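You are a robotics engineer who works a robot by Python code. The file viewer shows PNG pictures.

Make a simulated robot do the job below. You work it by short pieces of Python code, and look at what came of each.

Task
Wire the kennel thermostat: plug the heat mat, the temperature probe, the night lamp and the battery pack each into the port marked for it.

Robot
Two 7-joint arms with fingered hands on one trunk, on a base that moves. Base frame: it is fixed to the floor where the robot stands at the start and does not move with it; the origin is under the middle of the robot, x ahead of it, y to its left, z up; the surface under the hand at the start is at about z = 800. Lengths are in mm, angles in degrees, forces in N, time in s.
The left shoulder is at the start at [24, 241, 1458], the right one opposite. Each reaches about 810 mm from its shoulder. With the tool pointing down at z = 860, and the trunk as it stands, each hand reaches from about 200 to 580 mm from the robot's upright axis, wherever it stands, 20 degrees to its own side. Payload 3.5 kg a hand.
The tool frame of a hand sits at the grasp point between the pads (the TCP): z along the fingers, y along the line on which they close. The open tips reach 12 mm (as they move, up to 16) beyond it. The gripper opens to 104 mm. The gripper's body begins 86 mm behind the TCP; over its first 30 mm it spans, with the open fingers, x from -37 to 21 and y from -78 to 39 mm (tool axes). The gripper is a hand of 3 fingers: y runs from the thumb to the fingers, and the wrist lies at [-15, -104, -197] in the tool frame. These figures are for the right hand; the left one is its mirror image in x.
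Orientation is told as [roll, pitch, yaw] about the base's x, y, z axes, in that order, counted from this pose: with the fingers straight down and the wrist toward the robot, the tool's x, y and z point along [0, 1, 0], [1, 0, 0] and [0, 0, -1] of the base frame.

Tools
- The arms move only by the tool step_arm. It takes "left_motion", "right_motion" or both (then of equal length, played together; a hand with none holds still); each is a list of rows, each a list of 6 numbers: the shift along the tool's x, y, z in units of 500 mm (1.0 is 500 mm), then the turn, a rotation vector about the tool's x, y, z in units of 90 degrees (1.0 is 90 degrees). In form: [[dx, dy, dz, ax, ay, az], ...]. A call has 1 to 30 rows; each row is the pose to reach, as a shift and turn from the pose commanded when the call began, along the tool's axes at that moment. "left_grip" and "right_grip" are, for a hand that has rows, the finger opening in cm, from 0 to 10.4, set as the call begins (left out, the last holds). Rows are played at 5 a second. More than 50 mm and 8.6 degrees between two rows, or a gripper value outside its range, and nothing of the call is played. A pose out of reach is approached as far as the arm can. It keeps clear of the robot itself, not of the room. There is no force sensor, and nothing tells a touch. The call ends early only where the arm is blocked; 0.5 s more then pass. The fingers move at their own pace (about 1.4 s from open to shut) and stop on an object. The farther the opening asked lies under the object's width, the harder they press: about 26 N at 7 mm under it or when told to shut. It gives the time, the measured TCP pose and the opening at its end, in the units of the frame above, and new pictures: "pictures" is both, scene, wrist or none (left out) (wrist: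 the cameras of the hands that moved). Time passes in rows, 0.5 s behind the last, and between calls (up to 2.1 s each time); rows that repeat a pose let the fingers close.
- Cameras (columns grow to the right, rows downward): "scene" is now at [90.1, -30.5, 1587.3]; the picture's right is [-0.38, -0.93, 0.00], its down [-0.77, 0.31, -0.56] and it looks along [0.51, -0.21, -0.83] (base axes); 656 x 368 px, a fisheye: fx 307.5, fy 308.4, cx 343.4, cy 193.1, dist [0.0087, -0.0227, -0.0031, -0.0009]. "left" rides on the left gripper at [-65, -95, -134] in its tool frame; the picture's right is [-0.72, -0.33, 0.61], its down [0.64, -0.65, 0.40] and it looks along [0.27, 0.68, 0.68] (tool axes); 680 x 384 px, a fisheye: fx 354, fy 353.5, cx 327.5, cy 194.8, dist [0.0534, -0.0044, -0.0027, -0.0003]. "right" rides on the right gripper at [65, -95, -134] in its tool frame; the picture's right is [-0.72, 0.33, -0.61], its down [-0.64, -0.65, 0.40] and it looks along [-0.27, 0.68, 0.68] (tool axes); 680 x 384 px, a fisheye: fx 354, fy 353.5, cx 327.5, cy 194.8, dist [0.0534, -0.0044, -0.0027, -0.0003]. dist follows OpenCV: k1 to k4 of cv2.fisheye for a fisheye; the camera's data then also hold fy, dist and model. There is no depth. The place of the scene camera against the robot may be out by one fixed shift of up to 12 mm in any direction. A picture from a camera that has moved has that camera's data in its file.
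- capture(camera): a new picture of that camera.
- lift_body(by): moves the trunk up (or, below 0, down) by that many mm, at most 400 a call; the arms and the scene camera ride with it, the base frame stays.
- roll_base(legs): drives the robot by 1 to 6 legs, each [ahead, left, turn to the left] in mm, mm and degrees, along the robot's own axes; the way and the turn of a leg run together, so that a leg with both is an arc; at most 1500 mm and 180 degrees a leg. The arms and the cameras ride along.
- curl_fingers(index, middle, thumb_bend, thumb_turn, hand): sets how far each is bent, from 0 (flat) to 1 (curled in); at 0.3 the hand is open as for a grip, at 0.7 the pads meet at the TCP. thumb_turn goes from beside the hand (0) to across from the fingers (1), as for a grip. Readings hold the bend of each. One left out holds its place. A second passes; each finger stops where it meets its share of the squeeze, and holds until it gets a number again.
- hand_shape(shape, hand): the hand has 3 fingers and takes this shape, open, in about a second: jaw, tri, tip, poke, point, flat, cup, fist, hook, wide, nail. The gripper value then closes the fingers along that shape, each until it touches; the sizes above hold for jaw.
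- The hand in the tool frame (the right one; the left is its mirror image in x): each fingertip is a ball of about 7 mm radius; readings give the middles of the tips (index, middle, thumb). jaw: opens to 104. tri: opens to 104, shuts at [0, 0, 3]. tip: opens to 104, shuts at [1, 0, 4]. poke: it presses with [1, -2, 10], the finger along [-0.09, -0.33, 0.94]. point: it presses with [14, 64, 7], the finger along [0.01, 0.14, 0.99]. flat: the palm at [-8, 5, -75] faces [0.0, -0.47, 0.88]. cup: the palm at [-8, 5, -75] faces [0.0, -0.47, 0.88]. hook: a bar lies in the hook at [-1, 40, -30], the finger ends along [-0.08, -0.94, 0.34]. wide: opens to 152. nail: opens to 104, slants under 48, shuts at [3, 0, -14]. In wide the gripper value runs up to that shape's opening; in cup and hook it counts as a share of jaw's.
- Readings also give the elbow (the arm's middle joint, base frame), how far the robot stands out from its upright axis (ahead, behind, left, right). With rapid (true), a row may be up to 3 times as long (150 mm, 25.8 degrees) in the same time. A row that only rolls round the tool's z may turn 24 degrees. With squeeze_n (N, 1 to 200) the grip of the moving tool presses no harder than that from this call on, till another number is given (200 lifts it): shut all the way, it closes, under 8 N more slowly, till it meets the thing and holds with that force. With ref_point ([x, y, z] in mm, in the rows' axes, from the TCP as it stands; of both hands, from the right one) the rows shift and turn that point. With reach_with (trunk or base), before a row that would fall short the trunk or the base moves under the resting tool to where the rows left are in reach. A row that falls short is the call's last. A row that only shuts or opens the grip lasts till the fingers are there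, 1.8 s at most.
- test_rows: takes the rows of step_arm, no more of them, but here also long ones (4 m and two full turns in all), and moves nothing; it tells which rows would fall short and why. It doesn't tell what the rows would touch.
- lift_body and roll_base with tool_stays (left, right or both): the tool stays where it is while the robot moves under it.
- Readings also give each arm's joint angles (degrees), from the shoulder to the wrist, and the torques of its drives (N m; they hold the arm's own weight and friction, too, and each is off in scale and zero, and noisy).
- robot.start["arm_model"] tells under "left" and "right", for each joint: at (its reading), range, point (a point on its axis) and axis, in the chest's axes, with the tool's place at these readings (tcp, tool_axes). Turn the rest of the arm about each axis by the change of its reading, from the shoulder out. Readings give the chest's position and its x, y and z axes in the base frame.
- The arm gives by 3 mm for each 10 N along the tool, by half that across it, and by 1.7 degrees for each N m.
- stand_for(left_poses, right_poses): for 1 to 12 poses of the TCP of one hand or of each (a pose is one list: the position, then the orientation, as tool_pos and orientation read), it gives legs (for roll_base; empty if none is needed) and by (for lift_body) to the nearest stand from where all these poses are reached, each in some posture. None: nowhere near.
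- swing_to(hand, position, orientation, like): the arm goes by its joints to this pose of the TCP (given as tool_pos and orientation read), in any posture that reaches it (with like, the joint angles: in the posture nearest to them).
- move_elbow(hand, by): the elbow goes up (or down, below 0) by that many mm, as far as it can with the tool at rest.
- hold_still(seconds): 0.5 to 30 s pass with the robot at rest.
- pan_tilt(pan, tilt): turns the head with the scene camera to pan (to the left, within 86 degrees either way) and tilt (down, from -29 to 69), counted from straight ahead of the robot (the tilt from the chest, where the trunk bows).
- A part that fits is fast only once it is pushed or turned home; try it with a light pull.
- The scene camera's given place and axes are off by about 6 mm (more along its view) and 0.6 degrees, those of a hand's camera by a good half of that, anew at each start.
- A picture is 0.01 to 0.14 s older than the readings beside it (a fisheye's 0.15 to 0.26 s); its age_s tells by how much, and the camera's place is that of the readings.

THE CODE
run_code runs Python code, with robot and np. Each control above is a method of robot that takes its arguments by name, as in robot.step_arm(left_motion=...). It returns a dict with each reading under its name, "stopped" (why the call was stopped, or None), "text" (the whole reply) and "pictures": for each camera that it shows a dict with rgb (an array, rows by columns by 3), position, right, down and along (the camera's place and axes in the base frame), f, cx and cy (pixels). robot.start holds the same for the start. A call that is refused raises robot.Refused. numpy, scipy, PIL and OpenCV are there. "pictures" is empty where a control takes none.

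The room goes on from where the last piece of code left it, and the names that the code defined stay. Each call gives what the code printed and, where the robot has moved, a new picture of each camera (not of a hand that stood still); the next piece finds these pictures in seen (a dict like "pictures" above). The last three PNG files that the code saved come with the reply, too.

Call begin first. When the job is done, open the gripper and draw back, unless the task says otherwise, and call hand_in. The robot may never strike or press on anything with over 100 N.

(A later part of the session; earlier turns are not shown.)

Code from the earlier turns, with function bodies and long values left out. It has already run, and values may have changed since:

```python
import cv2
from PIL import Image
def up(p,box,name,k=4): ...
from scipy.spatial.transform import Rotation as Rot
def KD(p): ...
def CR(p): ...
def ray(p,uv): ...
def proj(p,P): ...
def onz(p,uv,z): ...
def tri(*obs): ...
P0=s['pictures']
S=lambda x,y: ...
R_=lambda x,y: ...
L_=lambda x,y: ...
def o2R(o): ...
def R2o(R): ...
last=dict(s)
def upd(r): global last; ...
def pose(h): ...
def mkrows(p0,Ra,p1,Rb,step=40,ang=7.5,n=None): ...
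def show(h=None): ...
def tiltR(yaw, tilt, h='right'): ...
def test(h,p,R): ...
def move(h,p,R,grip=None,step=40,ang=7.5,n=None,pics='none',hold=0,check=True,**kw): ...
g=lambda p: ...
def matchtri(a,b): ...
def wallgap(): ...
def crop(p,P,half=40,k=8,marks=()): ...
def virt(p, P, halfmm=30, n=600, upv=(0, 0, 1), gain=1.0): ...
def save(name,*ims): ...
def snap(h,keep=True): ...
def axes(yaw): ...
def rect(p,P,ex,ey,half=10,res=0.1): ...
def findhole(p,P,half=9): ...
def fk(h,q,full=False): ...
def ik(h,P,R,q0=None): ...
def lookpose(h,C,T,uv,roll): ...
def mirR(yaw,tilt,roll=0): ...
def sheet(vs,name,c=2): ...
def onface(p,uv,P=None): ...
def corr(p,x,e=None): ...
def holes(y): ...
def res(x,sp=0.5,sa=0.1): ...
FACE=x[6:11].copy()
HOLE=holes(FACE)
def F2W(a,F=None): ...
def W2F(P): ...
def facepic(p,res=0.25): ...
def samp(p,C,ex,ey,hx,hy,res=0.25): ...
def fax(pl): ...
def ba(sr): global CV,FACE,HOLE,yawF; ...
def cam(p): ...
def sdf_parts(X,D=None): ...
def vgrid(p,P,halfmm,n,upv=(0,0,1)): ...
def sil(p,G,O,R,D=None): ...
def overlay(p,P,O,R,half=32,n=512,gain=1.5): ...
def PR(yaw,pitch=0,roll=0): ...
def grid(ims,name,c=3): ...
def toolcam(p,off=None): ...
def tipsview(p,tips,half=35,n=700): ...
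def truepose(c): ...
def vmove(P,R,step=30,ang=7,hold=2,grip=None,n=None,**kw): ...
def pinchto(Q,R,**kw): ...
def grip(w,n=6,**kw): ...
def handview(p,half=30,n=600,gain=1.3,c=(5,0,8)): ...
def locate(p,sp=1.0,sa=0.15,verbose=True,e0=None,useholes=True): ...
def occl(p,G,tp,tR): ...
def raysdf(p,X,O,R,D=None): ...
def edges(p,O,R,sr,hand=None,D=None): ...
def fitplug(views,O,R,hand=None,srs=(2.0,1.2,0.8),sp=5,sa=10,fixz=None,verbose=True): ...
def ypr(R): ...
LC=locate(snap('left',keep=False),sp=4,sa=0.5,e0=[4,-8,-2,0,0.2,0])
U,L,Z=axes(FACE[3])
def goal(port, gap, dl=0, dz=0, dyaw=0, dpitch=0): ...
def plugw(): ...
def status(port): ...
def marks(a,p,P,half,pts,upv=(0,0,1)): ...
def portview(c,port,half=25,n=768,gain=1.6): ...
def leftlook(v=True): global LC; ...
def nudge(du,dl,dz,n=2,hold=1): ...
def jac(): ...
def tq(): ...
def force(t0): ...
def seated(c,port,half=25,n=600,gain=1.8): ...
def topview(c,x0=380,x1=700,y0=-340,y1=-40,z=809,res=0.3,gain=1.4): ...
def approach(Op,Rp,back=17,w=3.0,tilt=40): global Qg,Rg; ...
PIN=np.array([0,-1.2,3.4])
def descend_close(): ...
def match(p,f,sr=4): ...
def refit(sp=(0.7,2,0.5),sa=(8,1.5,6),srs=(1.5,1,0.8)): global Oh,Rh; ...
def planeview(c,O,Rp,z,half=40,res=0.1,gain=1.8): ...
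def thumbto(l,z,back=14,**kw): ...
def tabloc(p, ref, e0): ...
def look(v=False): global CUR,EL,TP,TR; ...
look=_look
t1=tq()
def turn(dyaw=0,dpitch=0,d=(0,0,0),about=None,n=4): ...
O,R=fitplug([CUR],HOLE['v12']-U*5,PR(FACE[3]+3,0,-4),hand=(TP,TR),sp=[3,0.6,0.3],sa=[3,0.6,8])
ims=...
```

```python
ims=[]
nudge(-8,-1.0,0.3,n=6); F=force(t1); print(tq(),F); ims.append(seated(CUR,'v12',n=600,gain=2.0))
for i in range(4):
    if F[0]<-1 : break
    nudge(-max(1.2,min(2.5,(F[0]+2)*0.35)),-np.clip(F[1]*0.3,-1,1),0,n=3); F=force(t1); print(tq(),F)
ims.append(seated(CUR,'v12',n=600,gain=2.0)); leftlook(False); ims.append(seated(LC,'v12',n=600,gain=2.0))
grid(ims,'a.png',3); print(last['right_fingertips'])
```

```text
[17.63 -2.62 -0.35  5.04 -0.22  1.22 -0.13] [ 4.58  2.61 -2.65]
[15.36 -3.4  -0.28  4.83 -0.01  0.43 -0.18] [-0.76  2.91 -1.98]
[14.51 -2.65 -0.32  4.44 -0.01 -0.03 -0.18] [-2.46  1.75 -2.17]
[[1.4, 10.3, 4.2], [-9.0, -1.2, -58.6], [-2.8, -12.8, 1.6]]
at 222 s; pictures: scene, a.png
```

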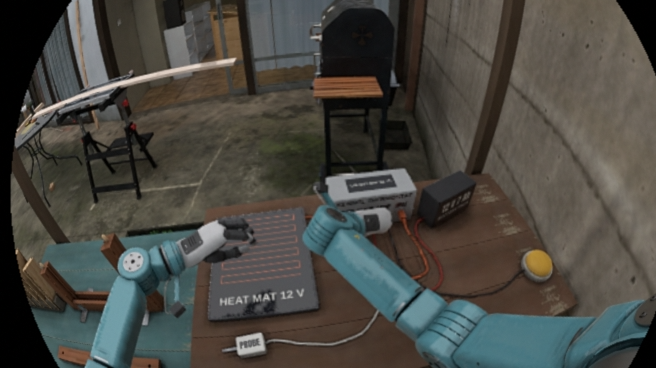

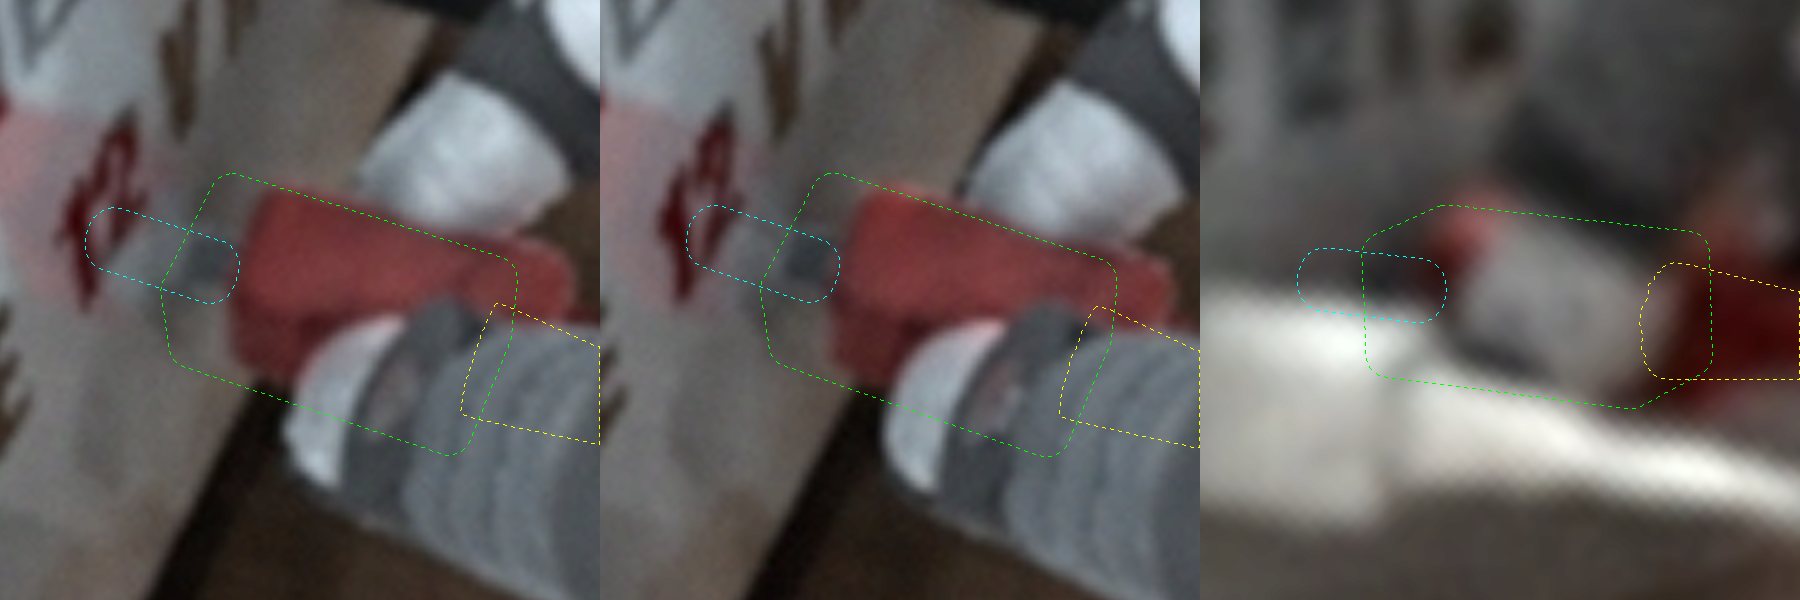

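```python
nudge(0.8,0,0,n=2)
grip(2.6); print(tq(),force(t1)); t1b=tq(); X1=CUR; leftlook(False)
print('pinch rel. hole',W2F(TP+TR@PIN)-W2F(HOLE['v12']),R2o(TR))
O,R=fitplug([CUR],HOLE['v12']-U*5,PR(FACE[3]+1,0,-4),hand=None,sp=[3,0.6,0.3],sa=[3,0.6,8]); print(W2F(O)-W2F(HOLE['v12']))
Rs=PR(FACE[3],0,-4)
save('a.png',overlay(CUR,HOLE['v12']-U*15,HOLE['v12']-U*5,Rs,30,768,2.0),overlay(LC,HOLE['v12']-U*15,HOLE['v12']-U*5,Rs,30,768,2.0))
```

```text
w 26.0 [[0.6, 20.7, 3.9], [-8.1, -4.3, -46.7], [-0.3, -21.2, 3.5]] [0.59, 0.93, 0.6, 1.0]
[16.97 -1.65  0.18  4.99 -0.7   0.2  -0.07] [-0.22  0.23  0.07]
pinch rel. hole [-19.19  -1.51  -0.11] [  39.24   -1.63 -101.41]
fit [ 657.61 -193.53  840.09] yaw,pitch,roll [-8.82  0.07 -4.31] n [178] med 0.14
[-4.2  -2.74 -2.31]
at 225 s; pictures: scene, right, a.png
```

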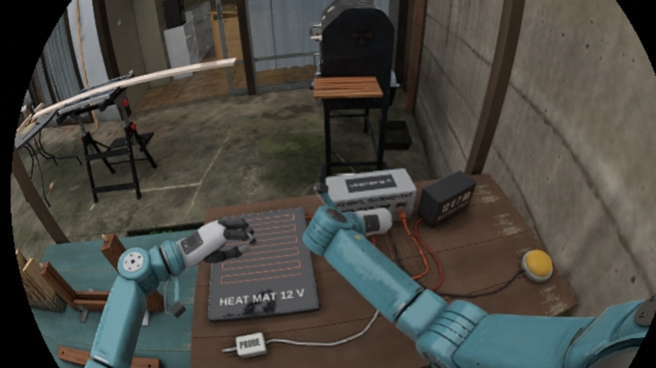

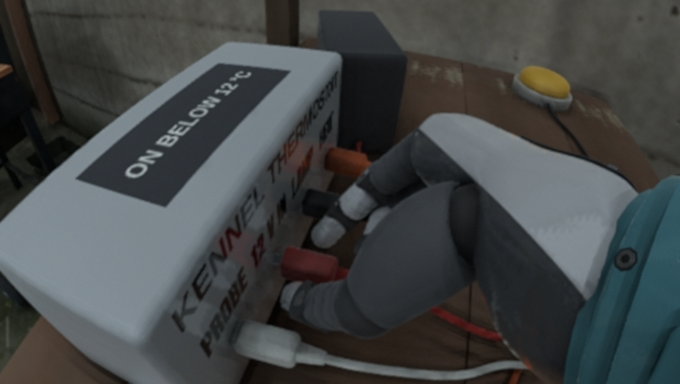

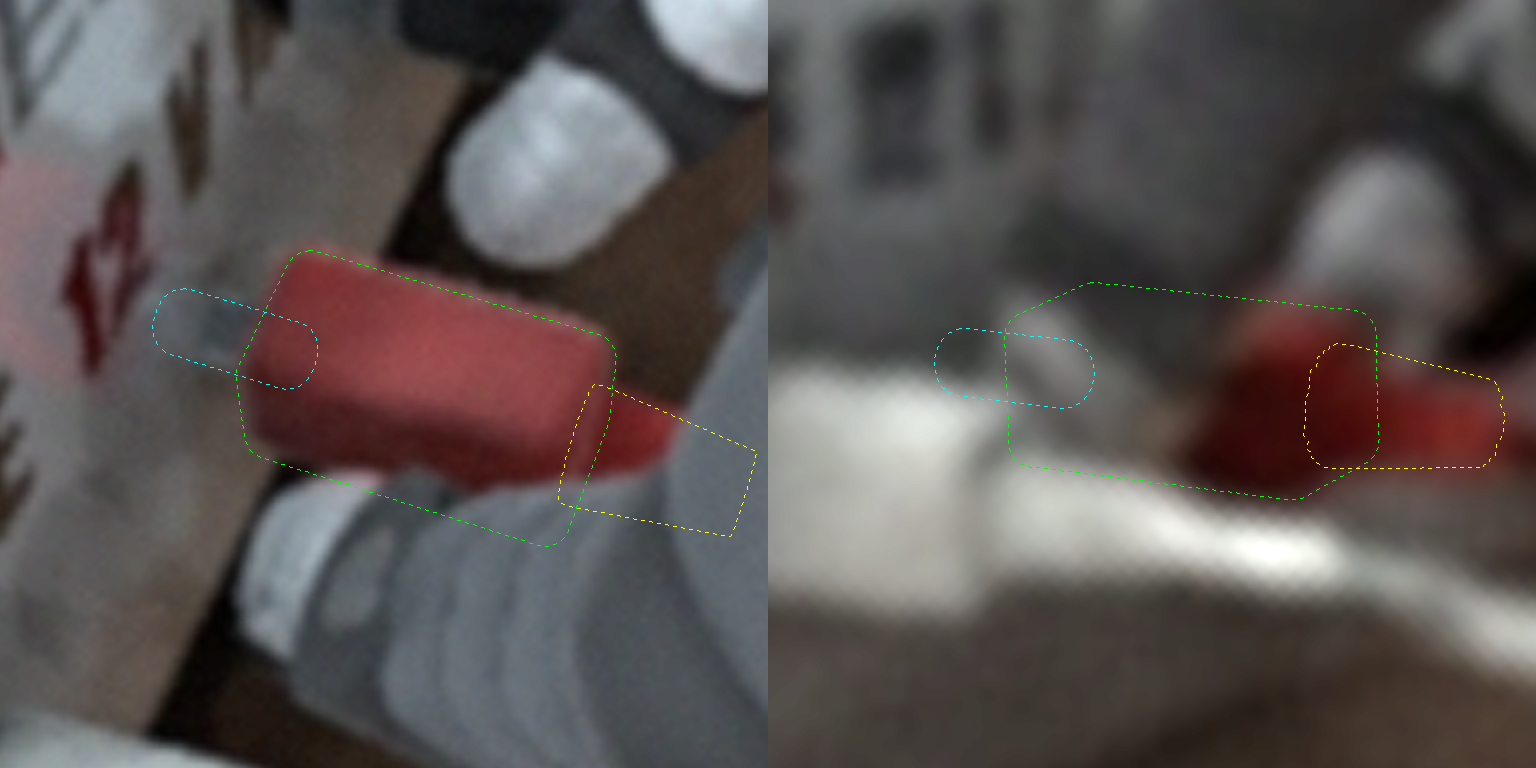

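```python
Qg=HOLE['v12']-U*22.5+L*0.0+Z*0.2
for i in range(3):
    d=Qg-(TP+TR@PIN)
    if np.abs(d).max()<0.5: break
    vmove(TP+d*(1 if i==0 else 0.7),TR,n=2,hold=1); print('pinch rel. hole',W2F(TP+TR@PIN)-W2F(HOLE['v12']))
t1=tq(); grip(0.0); print(force(t1),W2F(TP+TR@PIN)-W2F(HOLE['v12']))
ims=[seated(CUR,'v12',n=600,gain=2.0)]
for d in (3,3,2.5):
    nudge(d,0,0,n=4); F=force(t1); print(W2F(TP+TR@PIN)-W2F(HOLE['v12']),F,last['right_fingertips'])
    ims+=[seated(CUR,'v12',n=600,gain=2.0)]
    if F[0]>20: break
grid(ims,'a.png',2)
```

```text
pinch rel. hole [-21.58  -0.88   0.05]
pinch rel. hole [-23.55   0.54   0.99]
pinch rel. hole [-22.53   0.25  -0.14]
w 6.5 [[0.6, 9.6, 4.3], [-8.0, -2.8, -58.6], [0.5, -12.0, 1.8]] [0.67, 1.0, 0.66, 1.0]
[ 0.56  0.27 -0.44] [-22.09   0.06  -0.18]
[-21.4   -0.25  -0.3 ] [ 6.32  0.93 -0.22] [[0.6, 9.6, 4.3], [-8.7, -1.8, -58.7], [0.5, -12.0, 1.8]]
[-20.62  -0.67  -0.36] [12.9   0.84 -1.6 ] [[0.6, 9.6, 4.3], [-8.7, -1.8, -58.7], [-0.9, -12.2, 1.9]]
[-19.88  -0.97   0.01] [17.86  0.18 -2.11] [[0.6, 9.6, 4.3], [-8.7, -1.8, -58.7], [-0.9, -12.2, 1.9]]
at 233 s; pictures: scene, right, a.png
```

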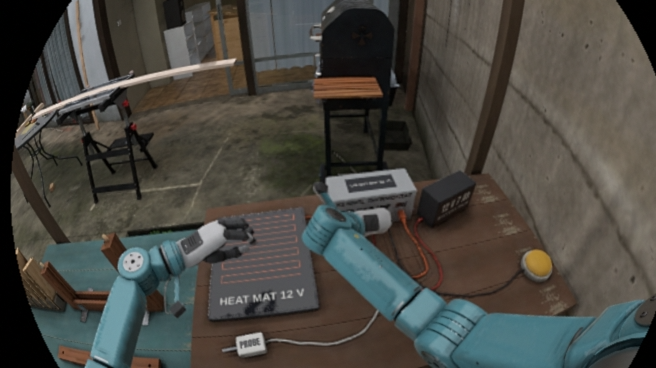

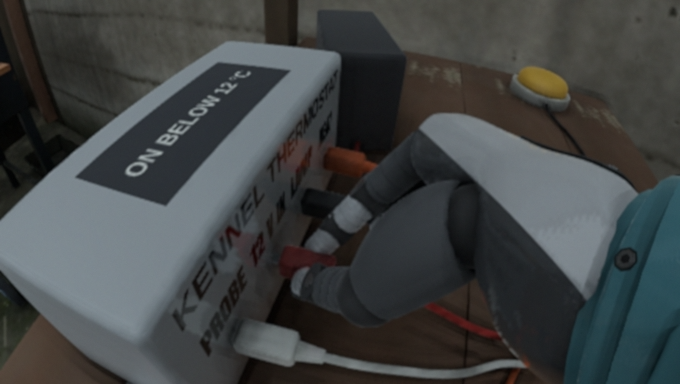

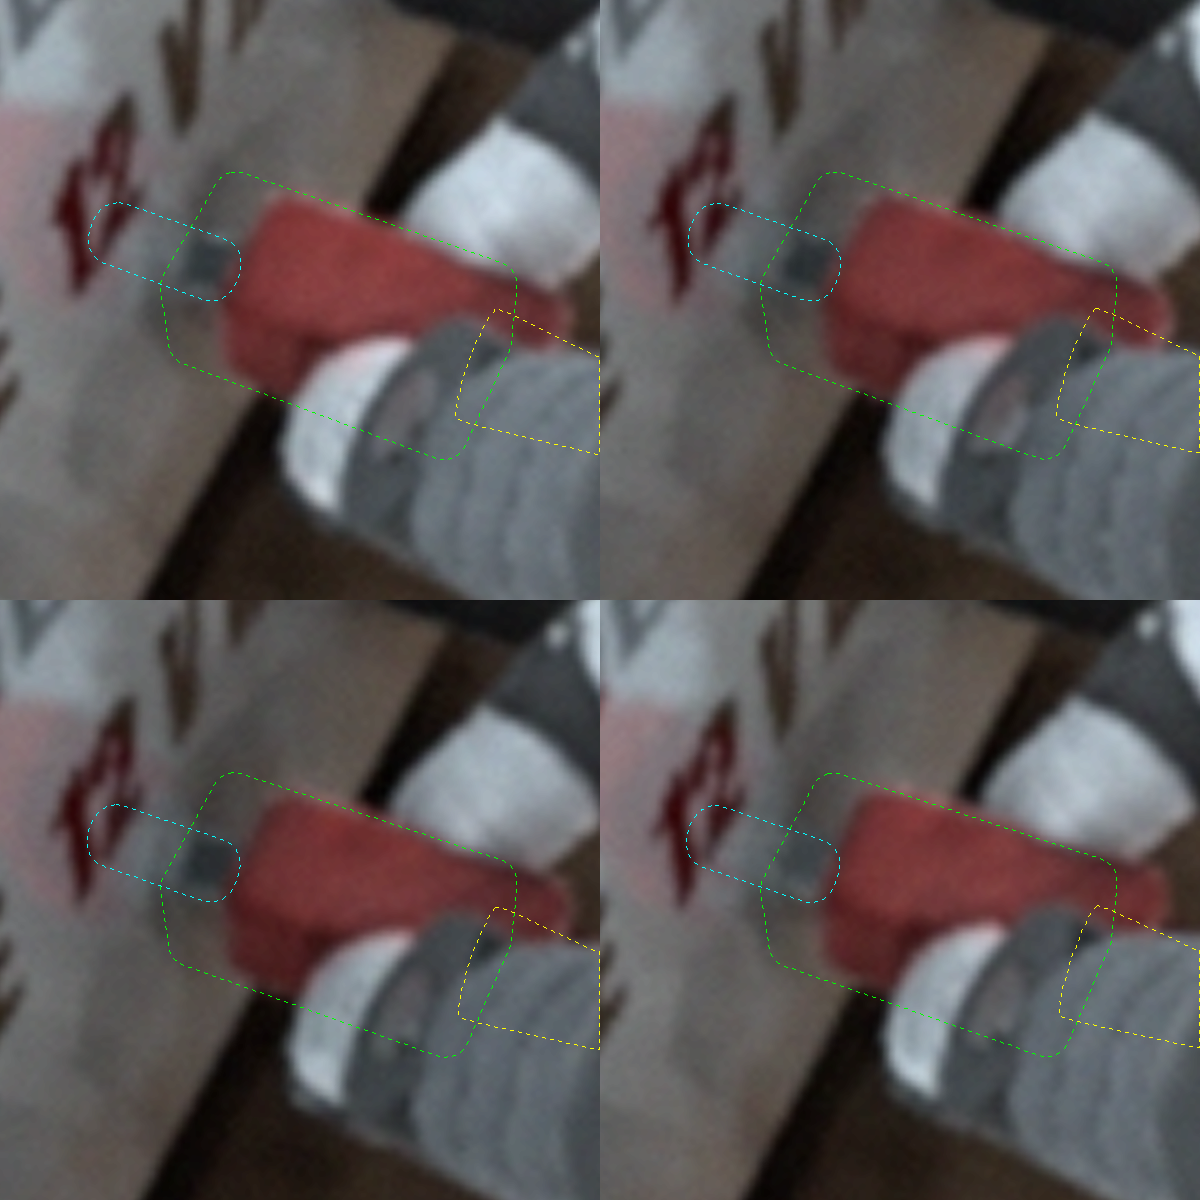

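```python
def twist(seq,du=0):
    # rows: roll about the port's axis by the angles in seq, advancing du in all
    c=HOLE['v12']; rows=[]
    for i,a in enumerate(seq):
        Rr=Rot.from_rotvec(U*np.radians(a)).as_matrix(); P=c+Rr@(TP-c)+U*du*min(1,(i+1)/3)
        rows+=mkrows(TP,TR,P,Rr@TR,n=1)
    r=upd(robot.step_arm(right_motion=rows)); look(); return r
nudge(1,0.6,0,n=2); print(force(t1))
twist([2,4,6,8,6,4,2,0,-2,-4,-6,-8,-6,-4,-2,0,0],du=0.5)
print(W2F(TP+TR@PIN)-W2F(HOLE['v12']),force(t1),last['right_fingertips'])
save('a.png',ims[-1],seated(CUR,'v12',n=600,gain=2.0))
```

```text
[12.96  1.47 -1.83]
[-16.53   0.38   0.67] [12.47  1.03 -1.65] [[0.6, 9.6, 4.3], [-8.7, -1.8, -58.7], [0.1, -11.8, 2.2]]
at 237 s; pictures: scene, right, a.png
```

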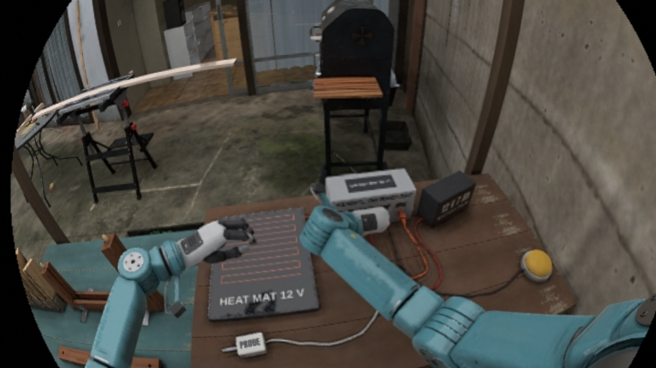

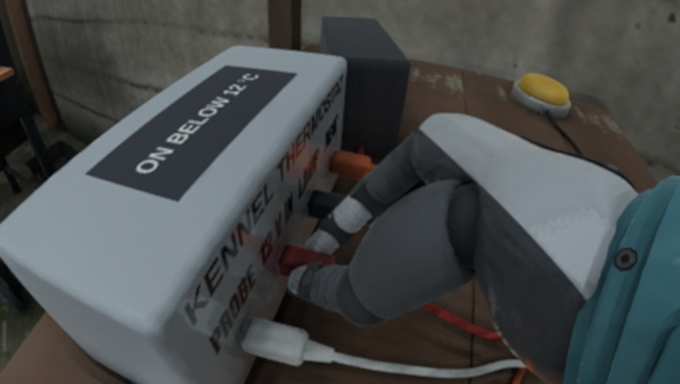

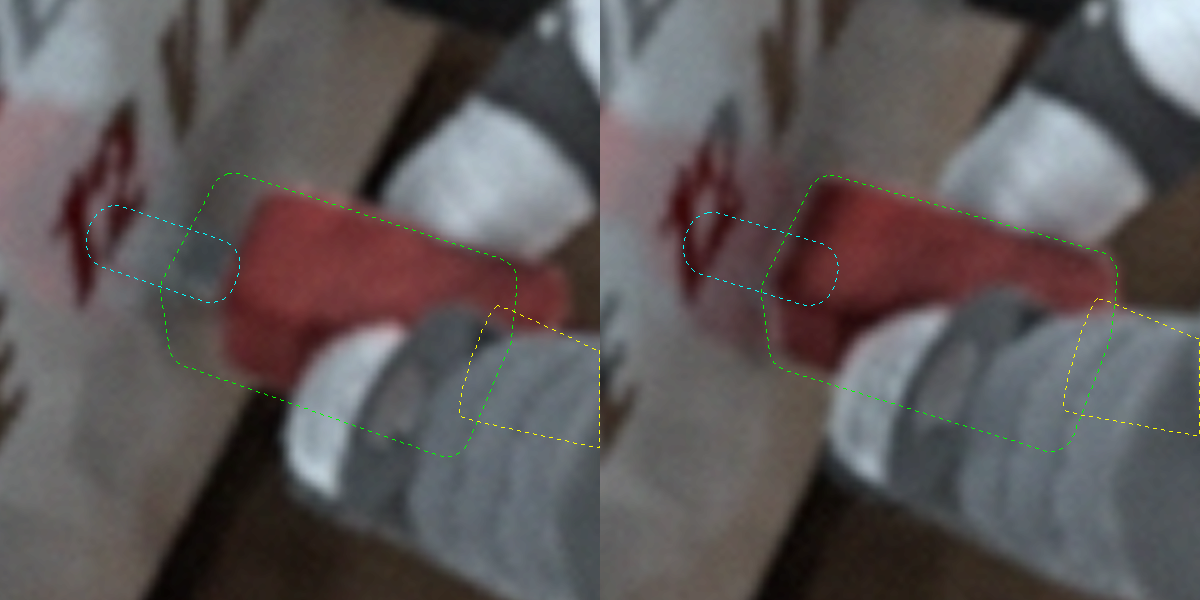

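```python
ims=[]
for d in (2,1.5,1.5):
    nudge(d,0,0,n=3); F=force(t1); print(W2F(TP+TR@PIN)-W2F(HOLE['v12']),F)
    if F[0]>20: break
ims.append(seated(CUR,'v12',gain=2.0))
for d in (-5,-3,-1.5,-1,-1,-1):
    nudge(d,0,0,n=4); F=force(t1); print(W2F(TP+TR@PIN)-W2F(HOLE['v12']),F)
    if F[0]<-1: break
ims.append(seated(CUR,'v12',gain=2.0))
grip(2.6); ims.append(seated(CUR,'v12',gain=2.0))
vmove(TP-U*12+Z*35,TR,step=10)
grid(ims,'a.png',3)
```

```text
[-16.26   0.35   0.87] [15.62  0.77 -3.13]
[-16.02   0.37   0.85] [18.75  0.51 -3.6 ]
[-15.52   0.45   0.83] [24.03  1.5  -4.26]
[-16.02   0.68   0.94] [11.6   1.35 -2.72]
[-16.57   0.71   0.98] [ 5.3   0.4  -1.83]
[-16.97   0.27   0.78] [ 0.4   0.37 -1.82]
[-17.49   0.35   0.11] [-3.32  0.62 -1.91]
w 25.7 [[0.0, 19.8, 3.3], [-8.3, -4.0, -47.5], [0.2, -21.2, 2.7]] [0.59, 0.93, 0.6, 1.0]
at 248 s; pictures: scene, right, a.png
```

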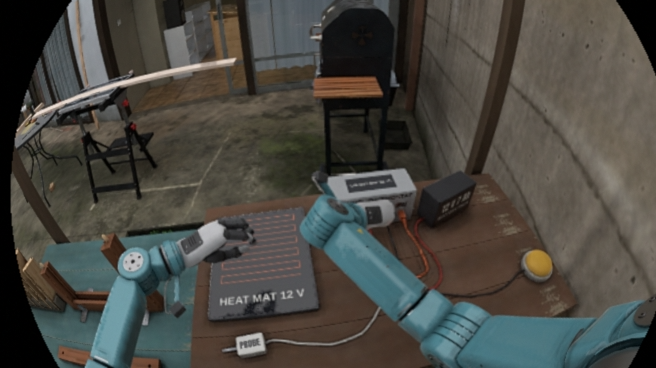

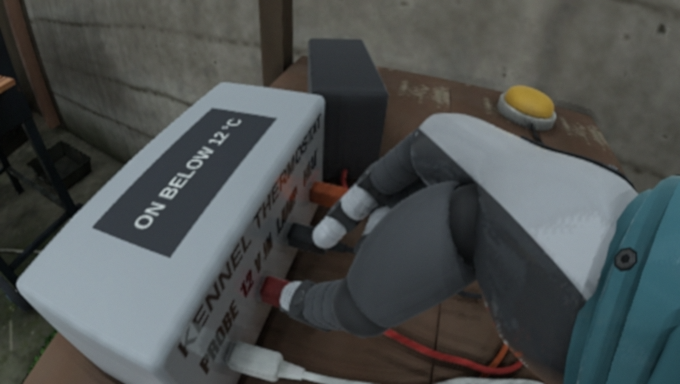

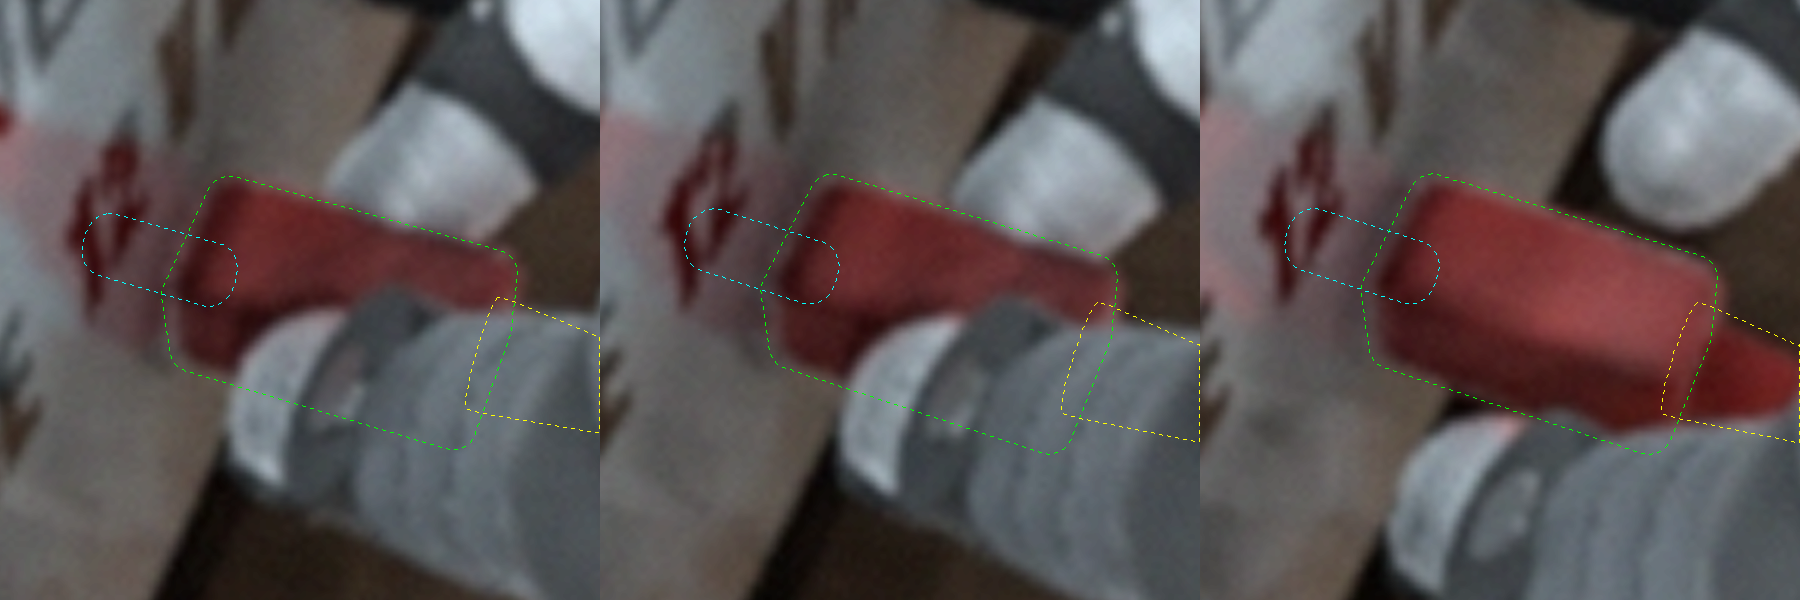

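```python
INS=[]
for l in (-5,-60):
    P=F2W([-32,l,45]); r=vmove(P,mirR(-8.8,22,18),step=15,hold=3); INS.append(CUR); print(W2F(CUR['position']),CUR['n'],wallgap())
def facetop(c,z=5,gain=2.0,res=0.12):
    l=np.arange(90,-90,-res); u=np.arange(12,-48,-res); G=np.stack([u[:,None]+0*l[None],l[None]+0*u[:,None],z+0*u[:,None]+0*l[None]],-1)
    m=proj(c,F2W(G)).astype(np.float32); a=np.clip(cv2.remap(c['rgb'],m[...,0],m[...,1],cv2.INTER_CUBIC)*float(gain),0,255).astype(np.uint8)
    for uu in (0,-27): a[int((12-uu)/res),::6]=(0,255,0)
    return a
Image.fromarray(np.vstack([facetop(c) for c in INS])).save('a.png')
```

```text
[-20.07  41.89 213.79] 9 349
[-24.08 -15.72 213.68] 5 301
at 251 s; pictures: scene, right, a.png
```

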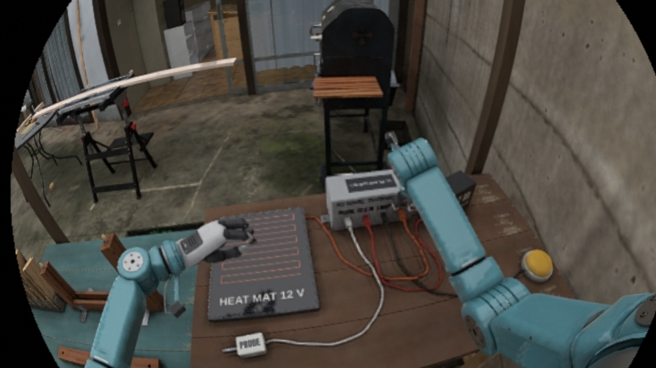

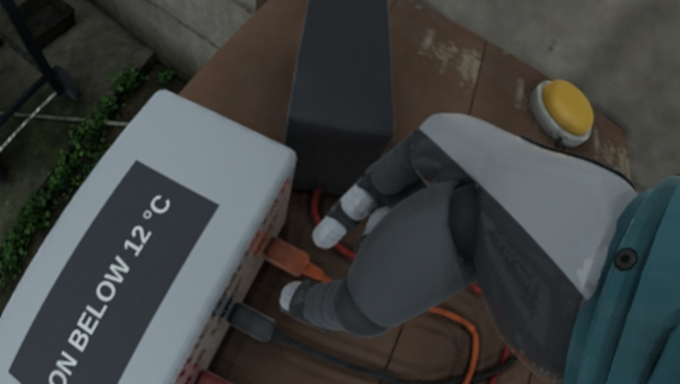

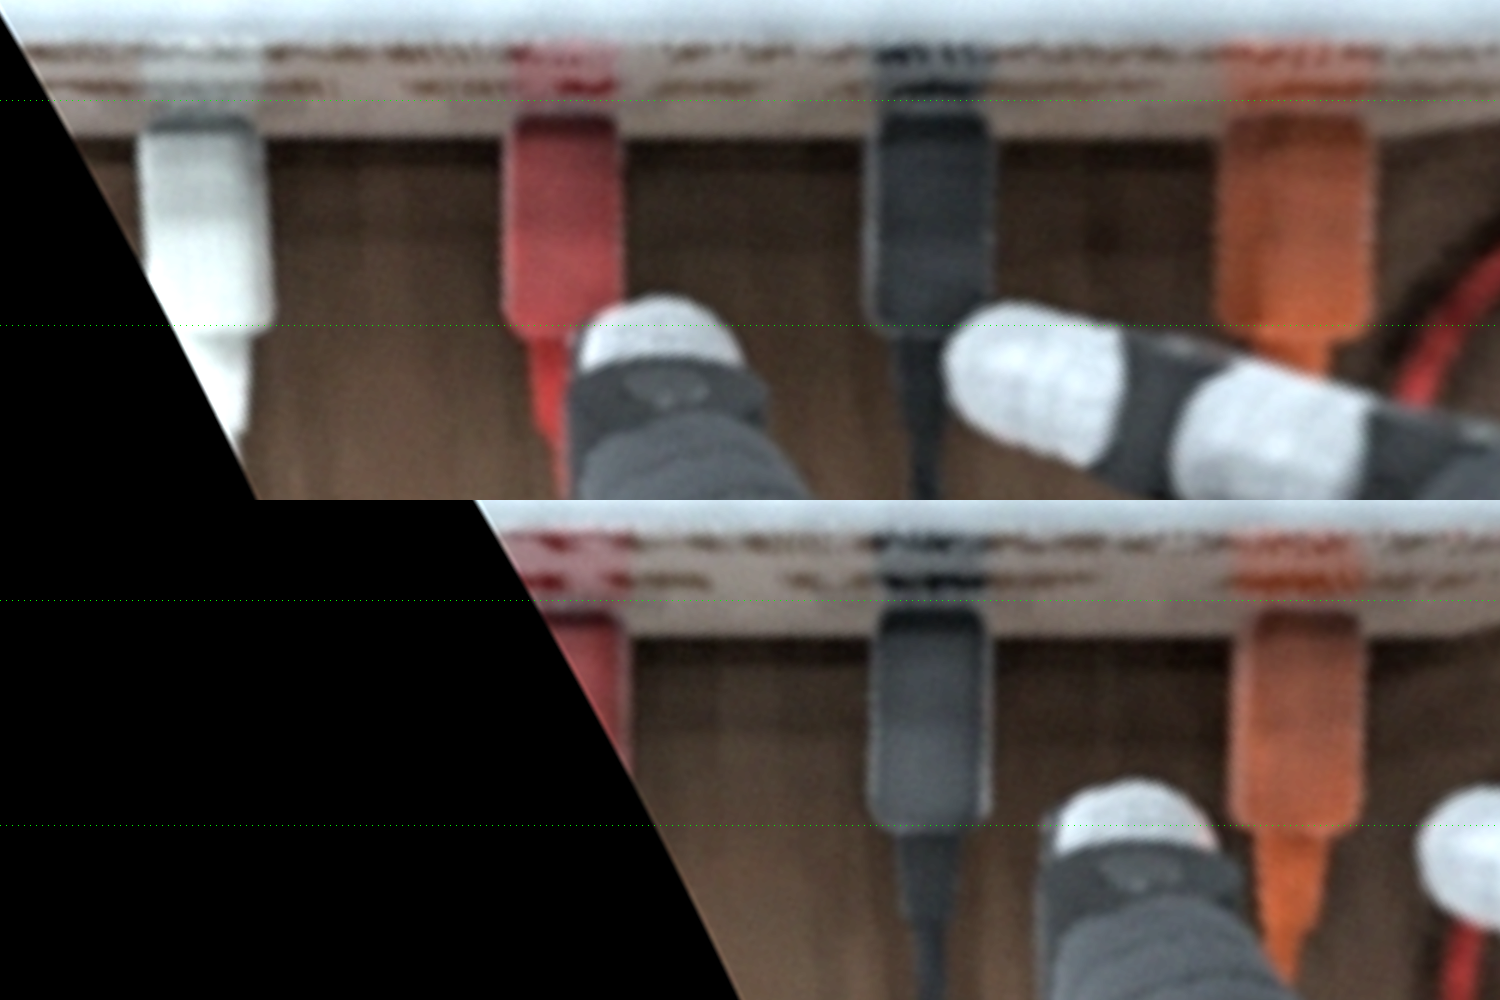

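```python
r=move('right',[560,-280,960],mirR(10,25,10),step=25); print(wallgap())
r=move('right',[490,-310,1000],o2R([10,-15,-35]),step=25); print(wallgap())
pl,Rl=pose('left'); r=move('left',[520,200,1020],o2R([0,-20,-60]),step=30)
upd(robot.hand_shape(shape='jaw',hand='right'))
r=upd(robot.step_arm(left_motion=[[0]*6]*6,right_motion=[[0]*6]*6,left_grip=10.4,right_grip=10.4)); show(); print(wallgap())
upd(robot.hold_still(seconds=2))
Sf=snap('scene',keep=False); Rf=locate(snap('right',keep=False),sp=2,sa=0.25)
def tv(c): return topview(c,250,850,-680,260,z=812,res=0.9,gain=1.3)
Image.fromarray(np.vstack([tv(P0['scene']),tv(Sf)])).save('a.png')
save('b.png',virt(Rf,F2W([-20,0,5]),120,1000,gain=1.6)[0])
```

```text
242
93
left [522.5, 199.7, 1020.8] [0.0, -19.9, -59.9] w 96.0 J [41.1, 46.8, -33.8, 115.6, 76.5, -57.1, -16.2] elb [251.1, 518.2, 1078.2] t 262.9
right [490.4, -311.8, 1000.1] [9.8, -15.1, -35.2] w 96.1 J [2.0, 49.5, 2.2, 137.0, 13.2, -86.8, 64.4] elb [121.7, -399.9, 1043.7] t 262.9
91
right locate n 25 e [-0.48  1.19 -2.67  0.02 -0.07  0.01] rms px 0.09
at 265 s; pictures: scene, right, left, a.png, b.png
```

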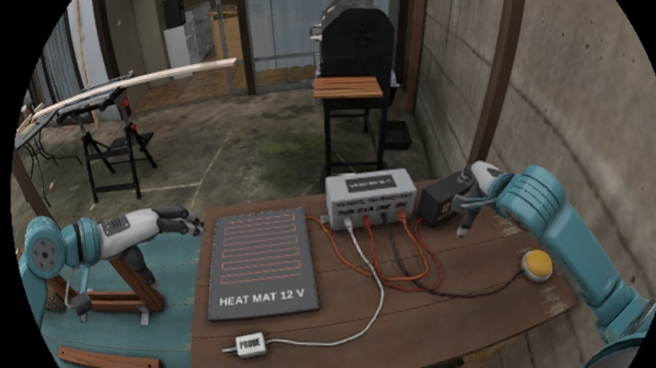

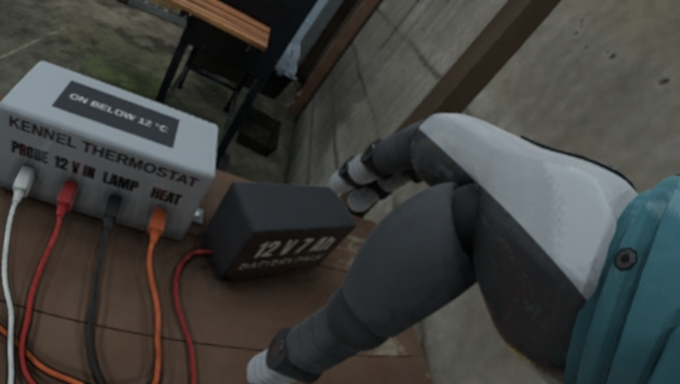

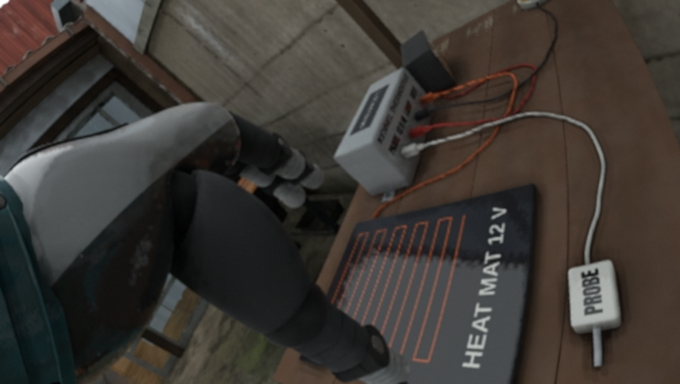

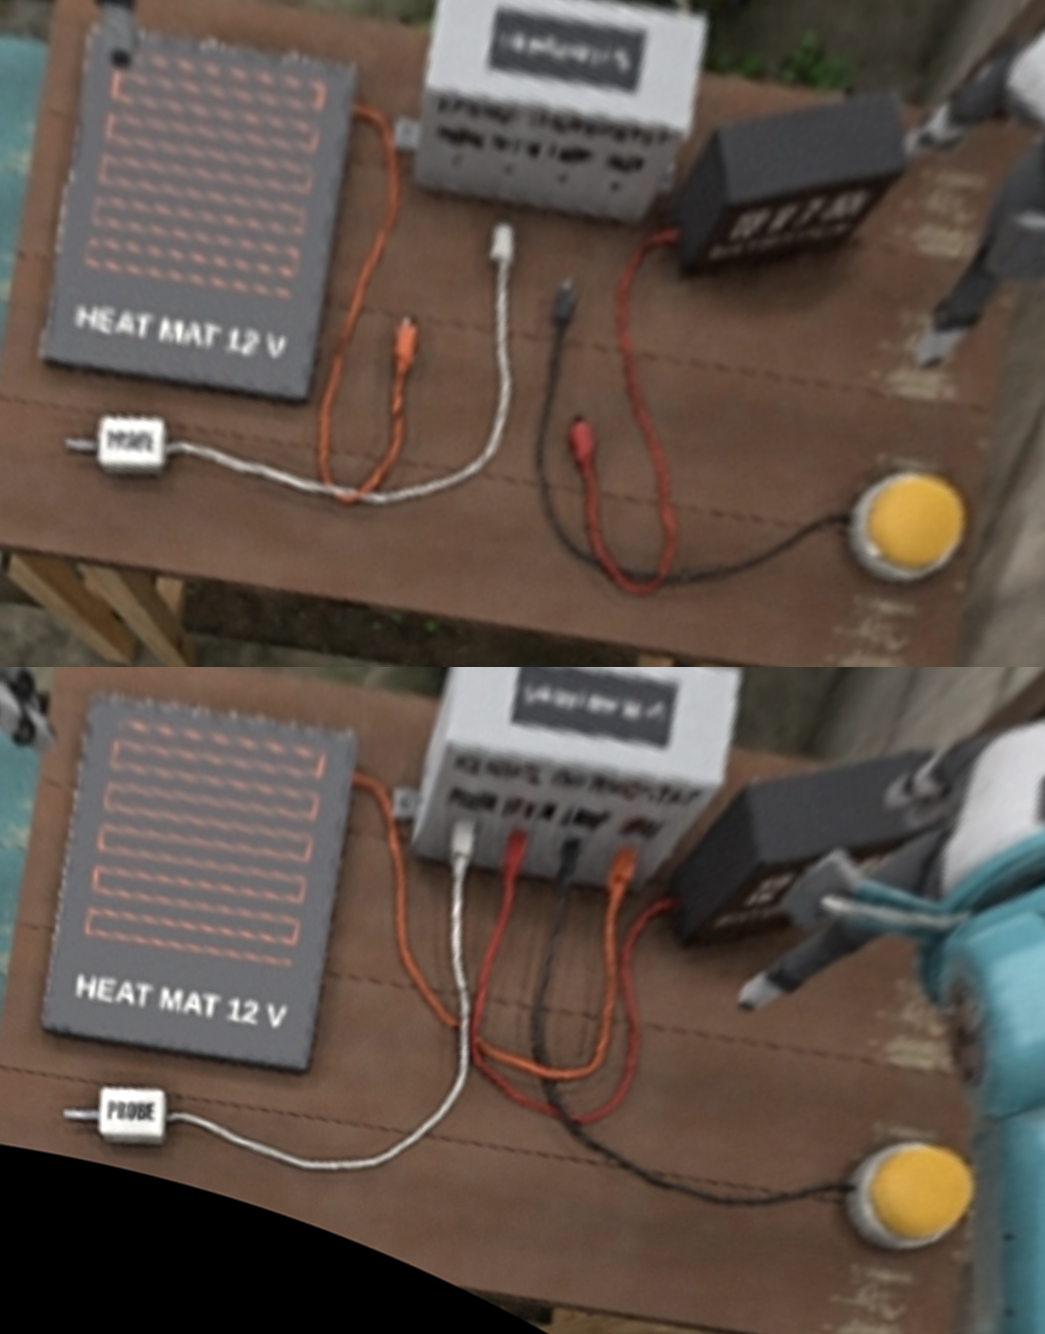

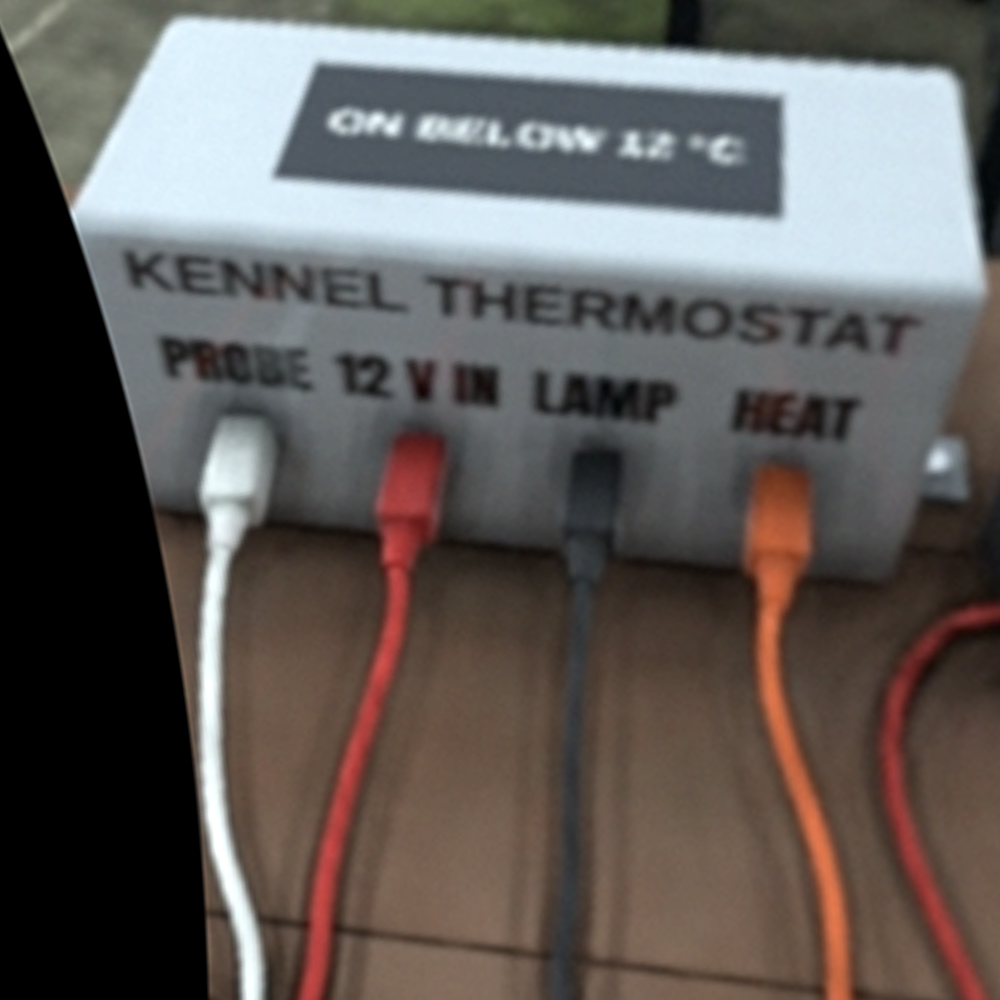

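Request:
hand_in()

```text
Handed in.
```

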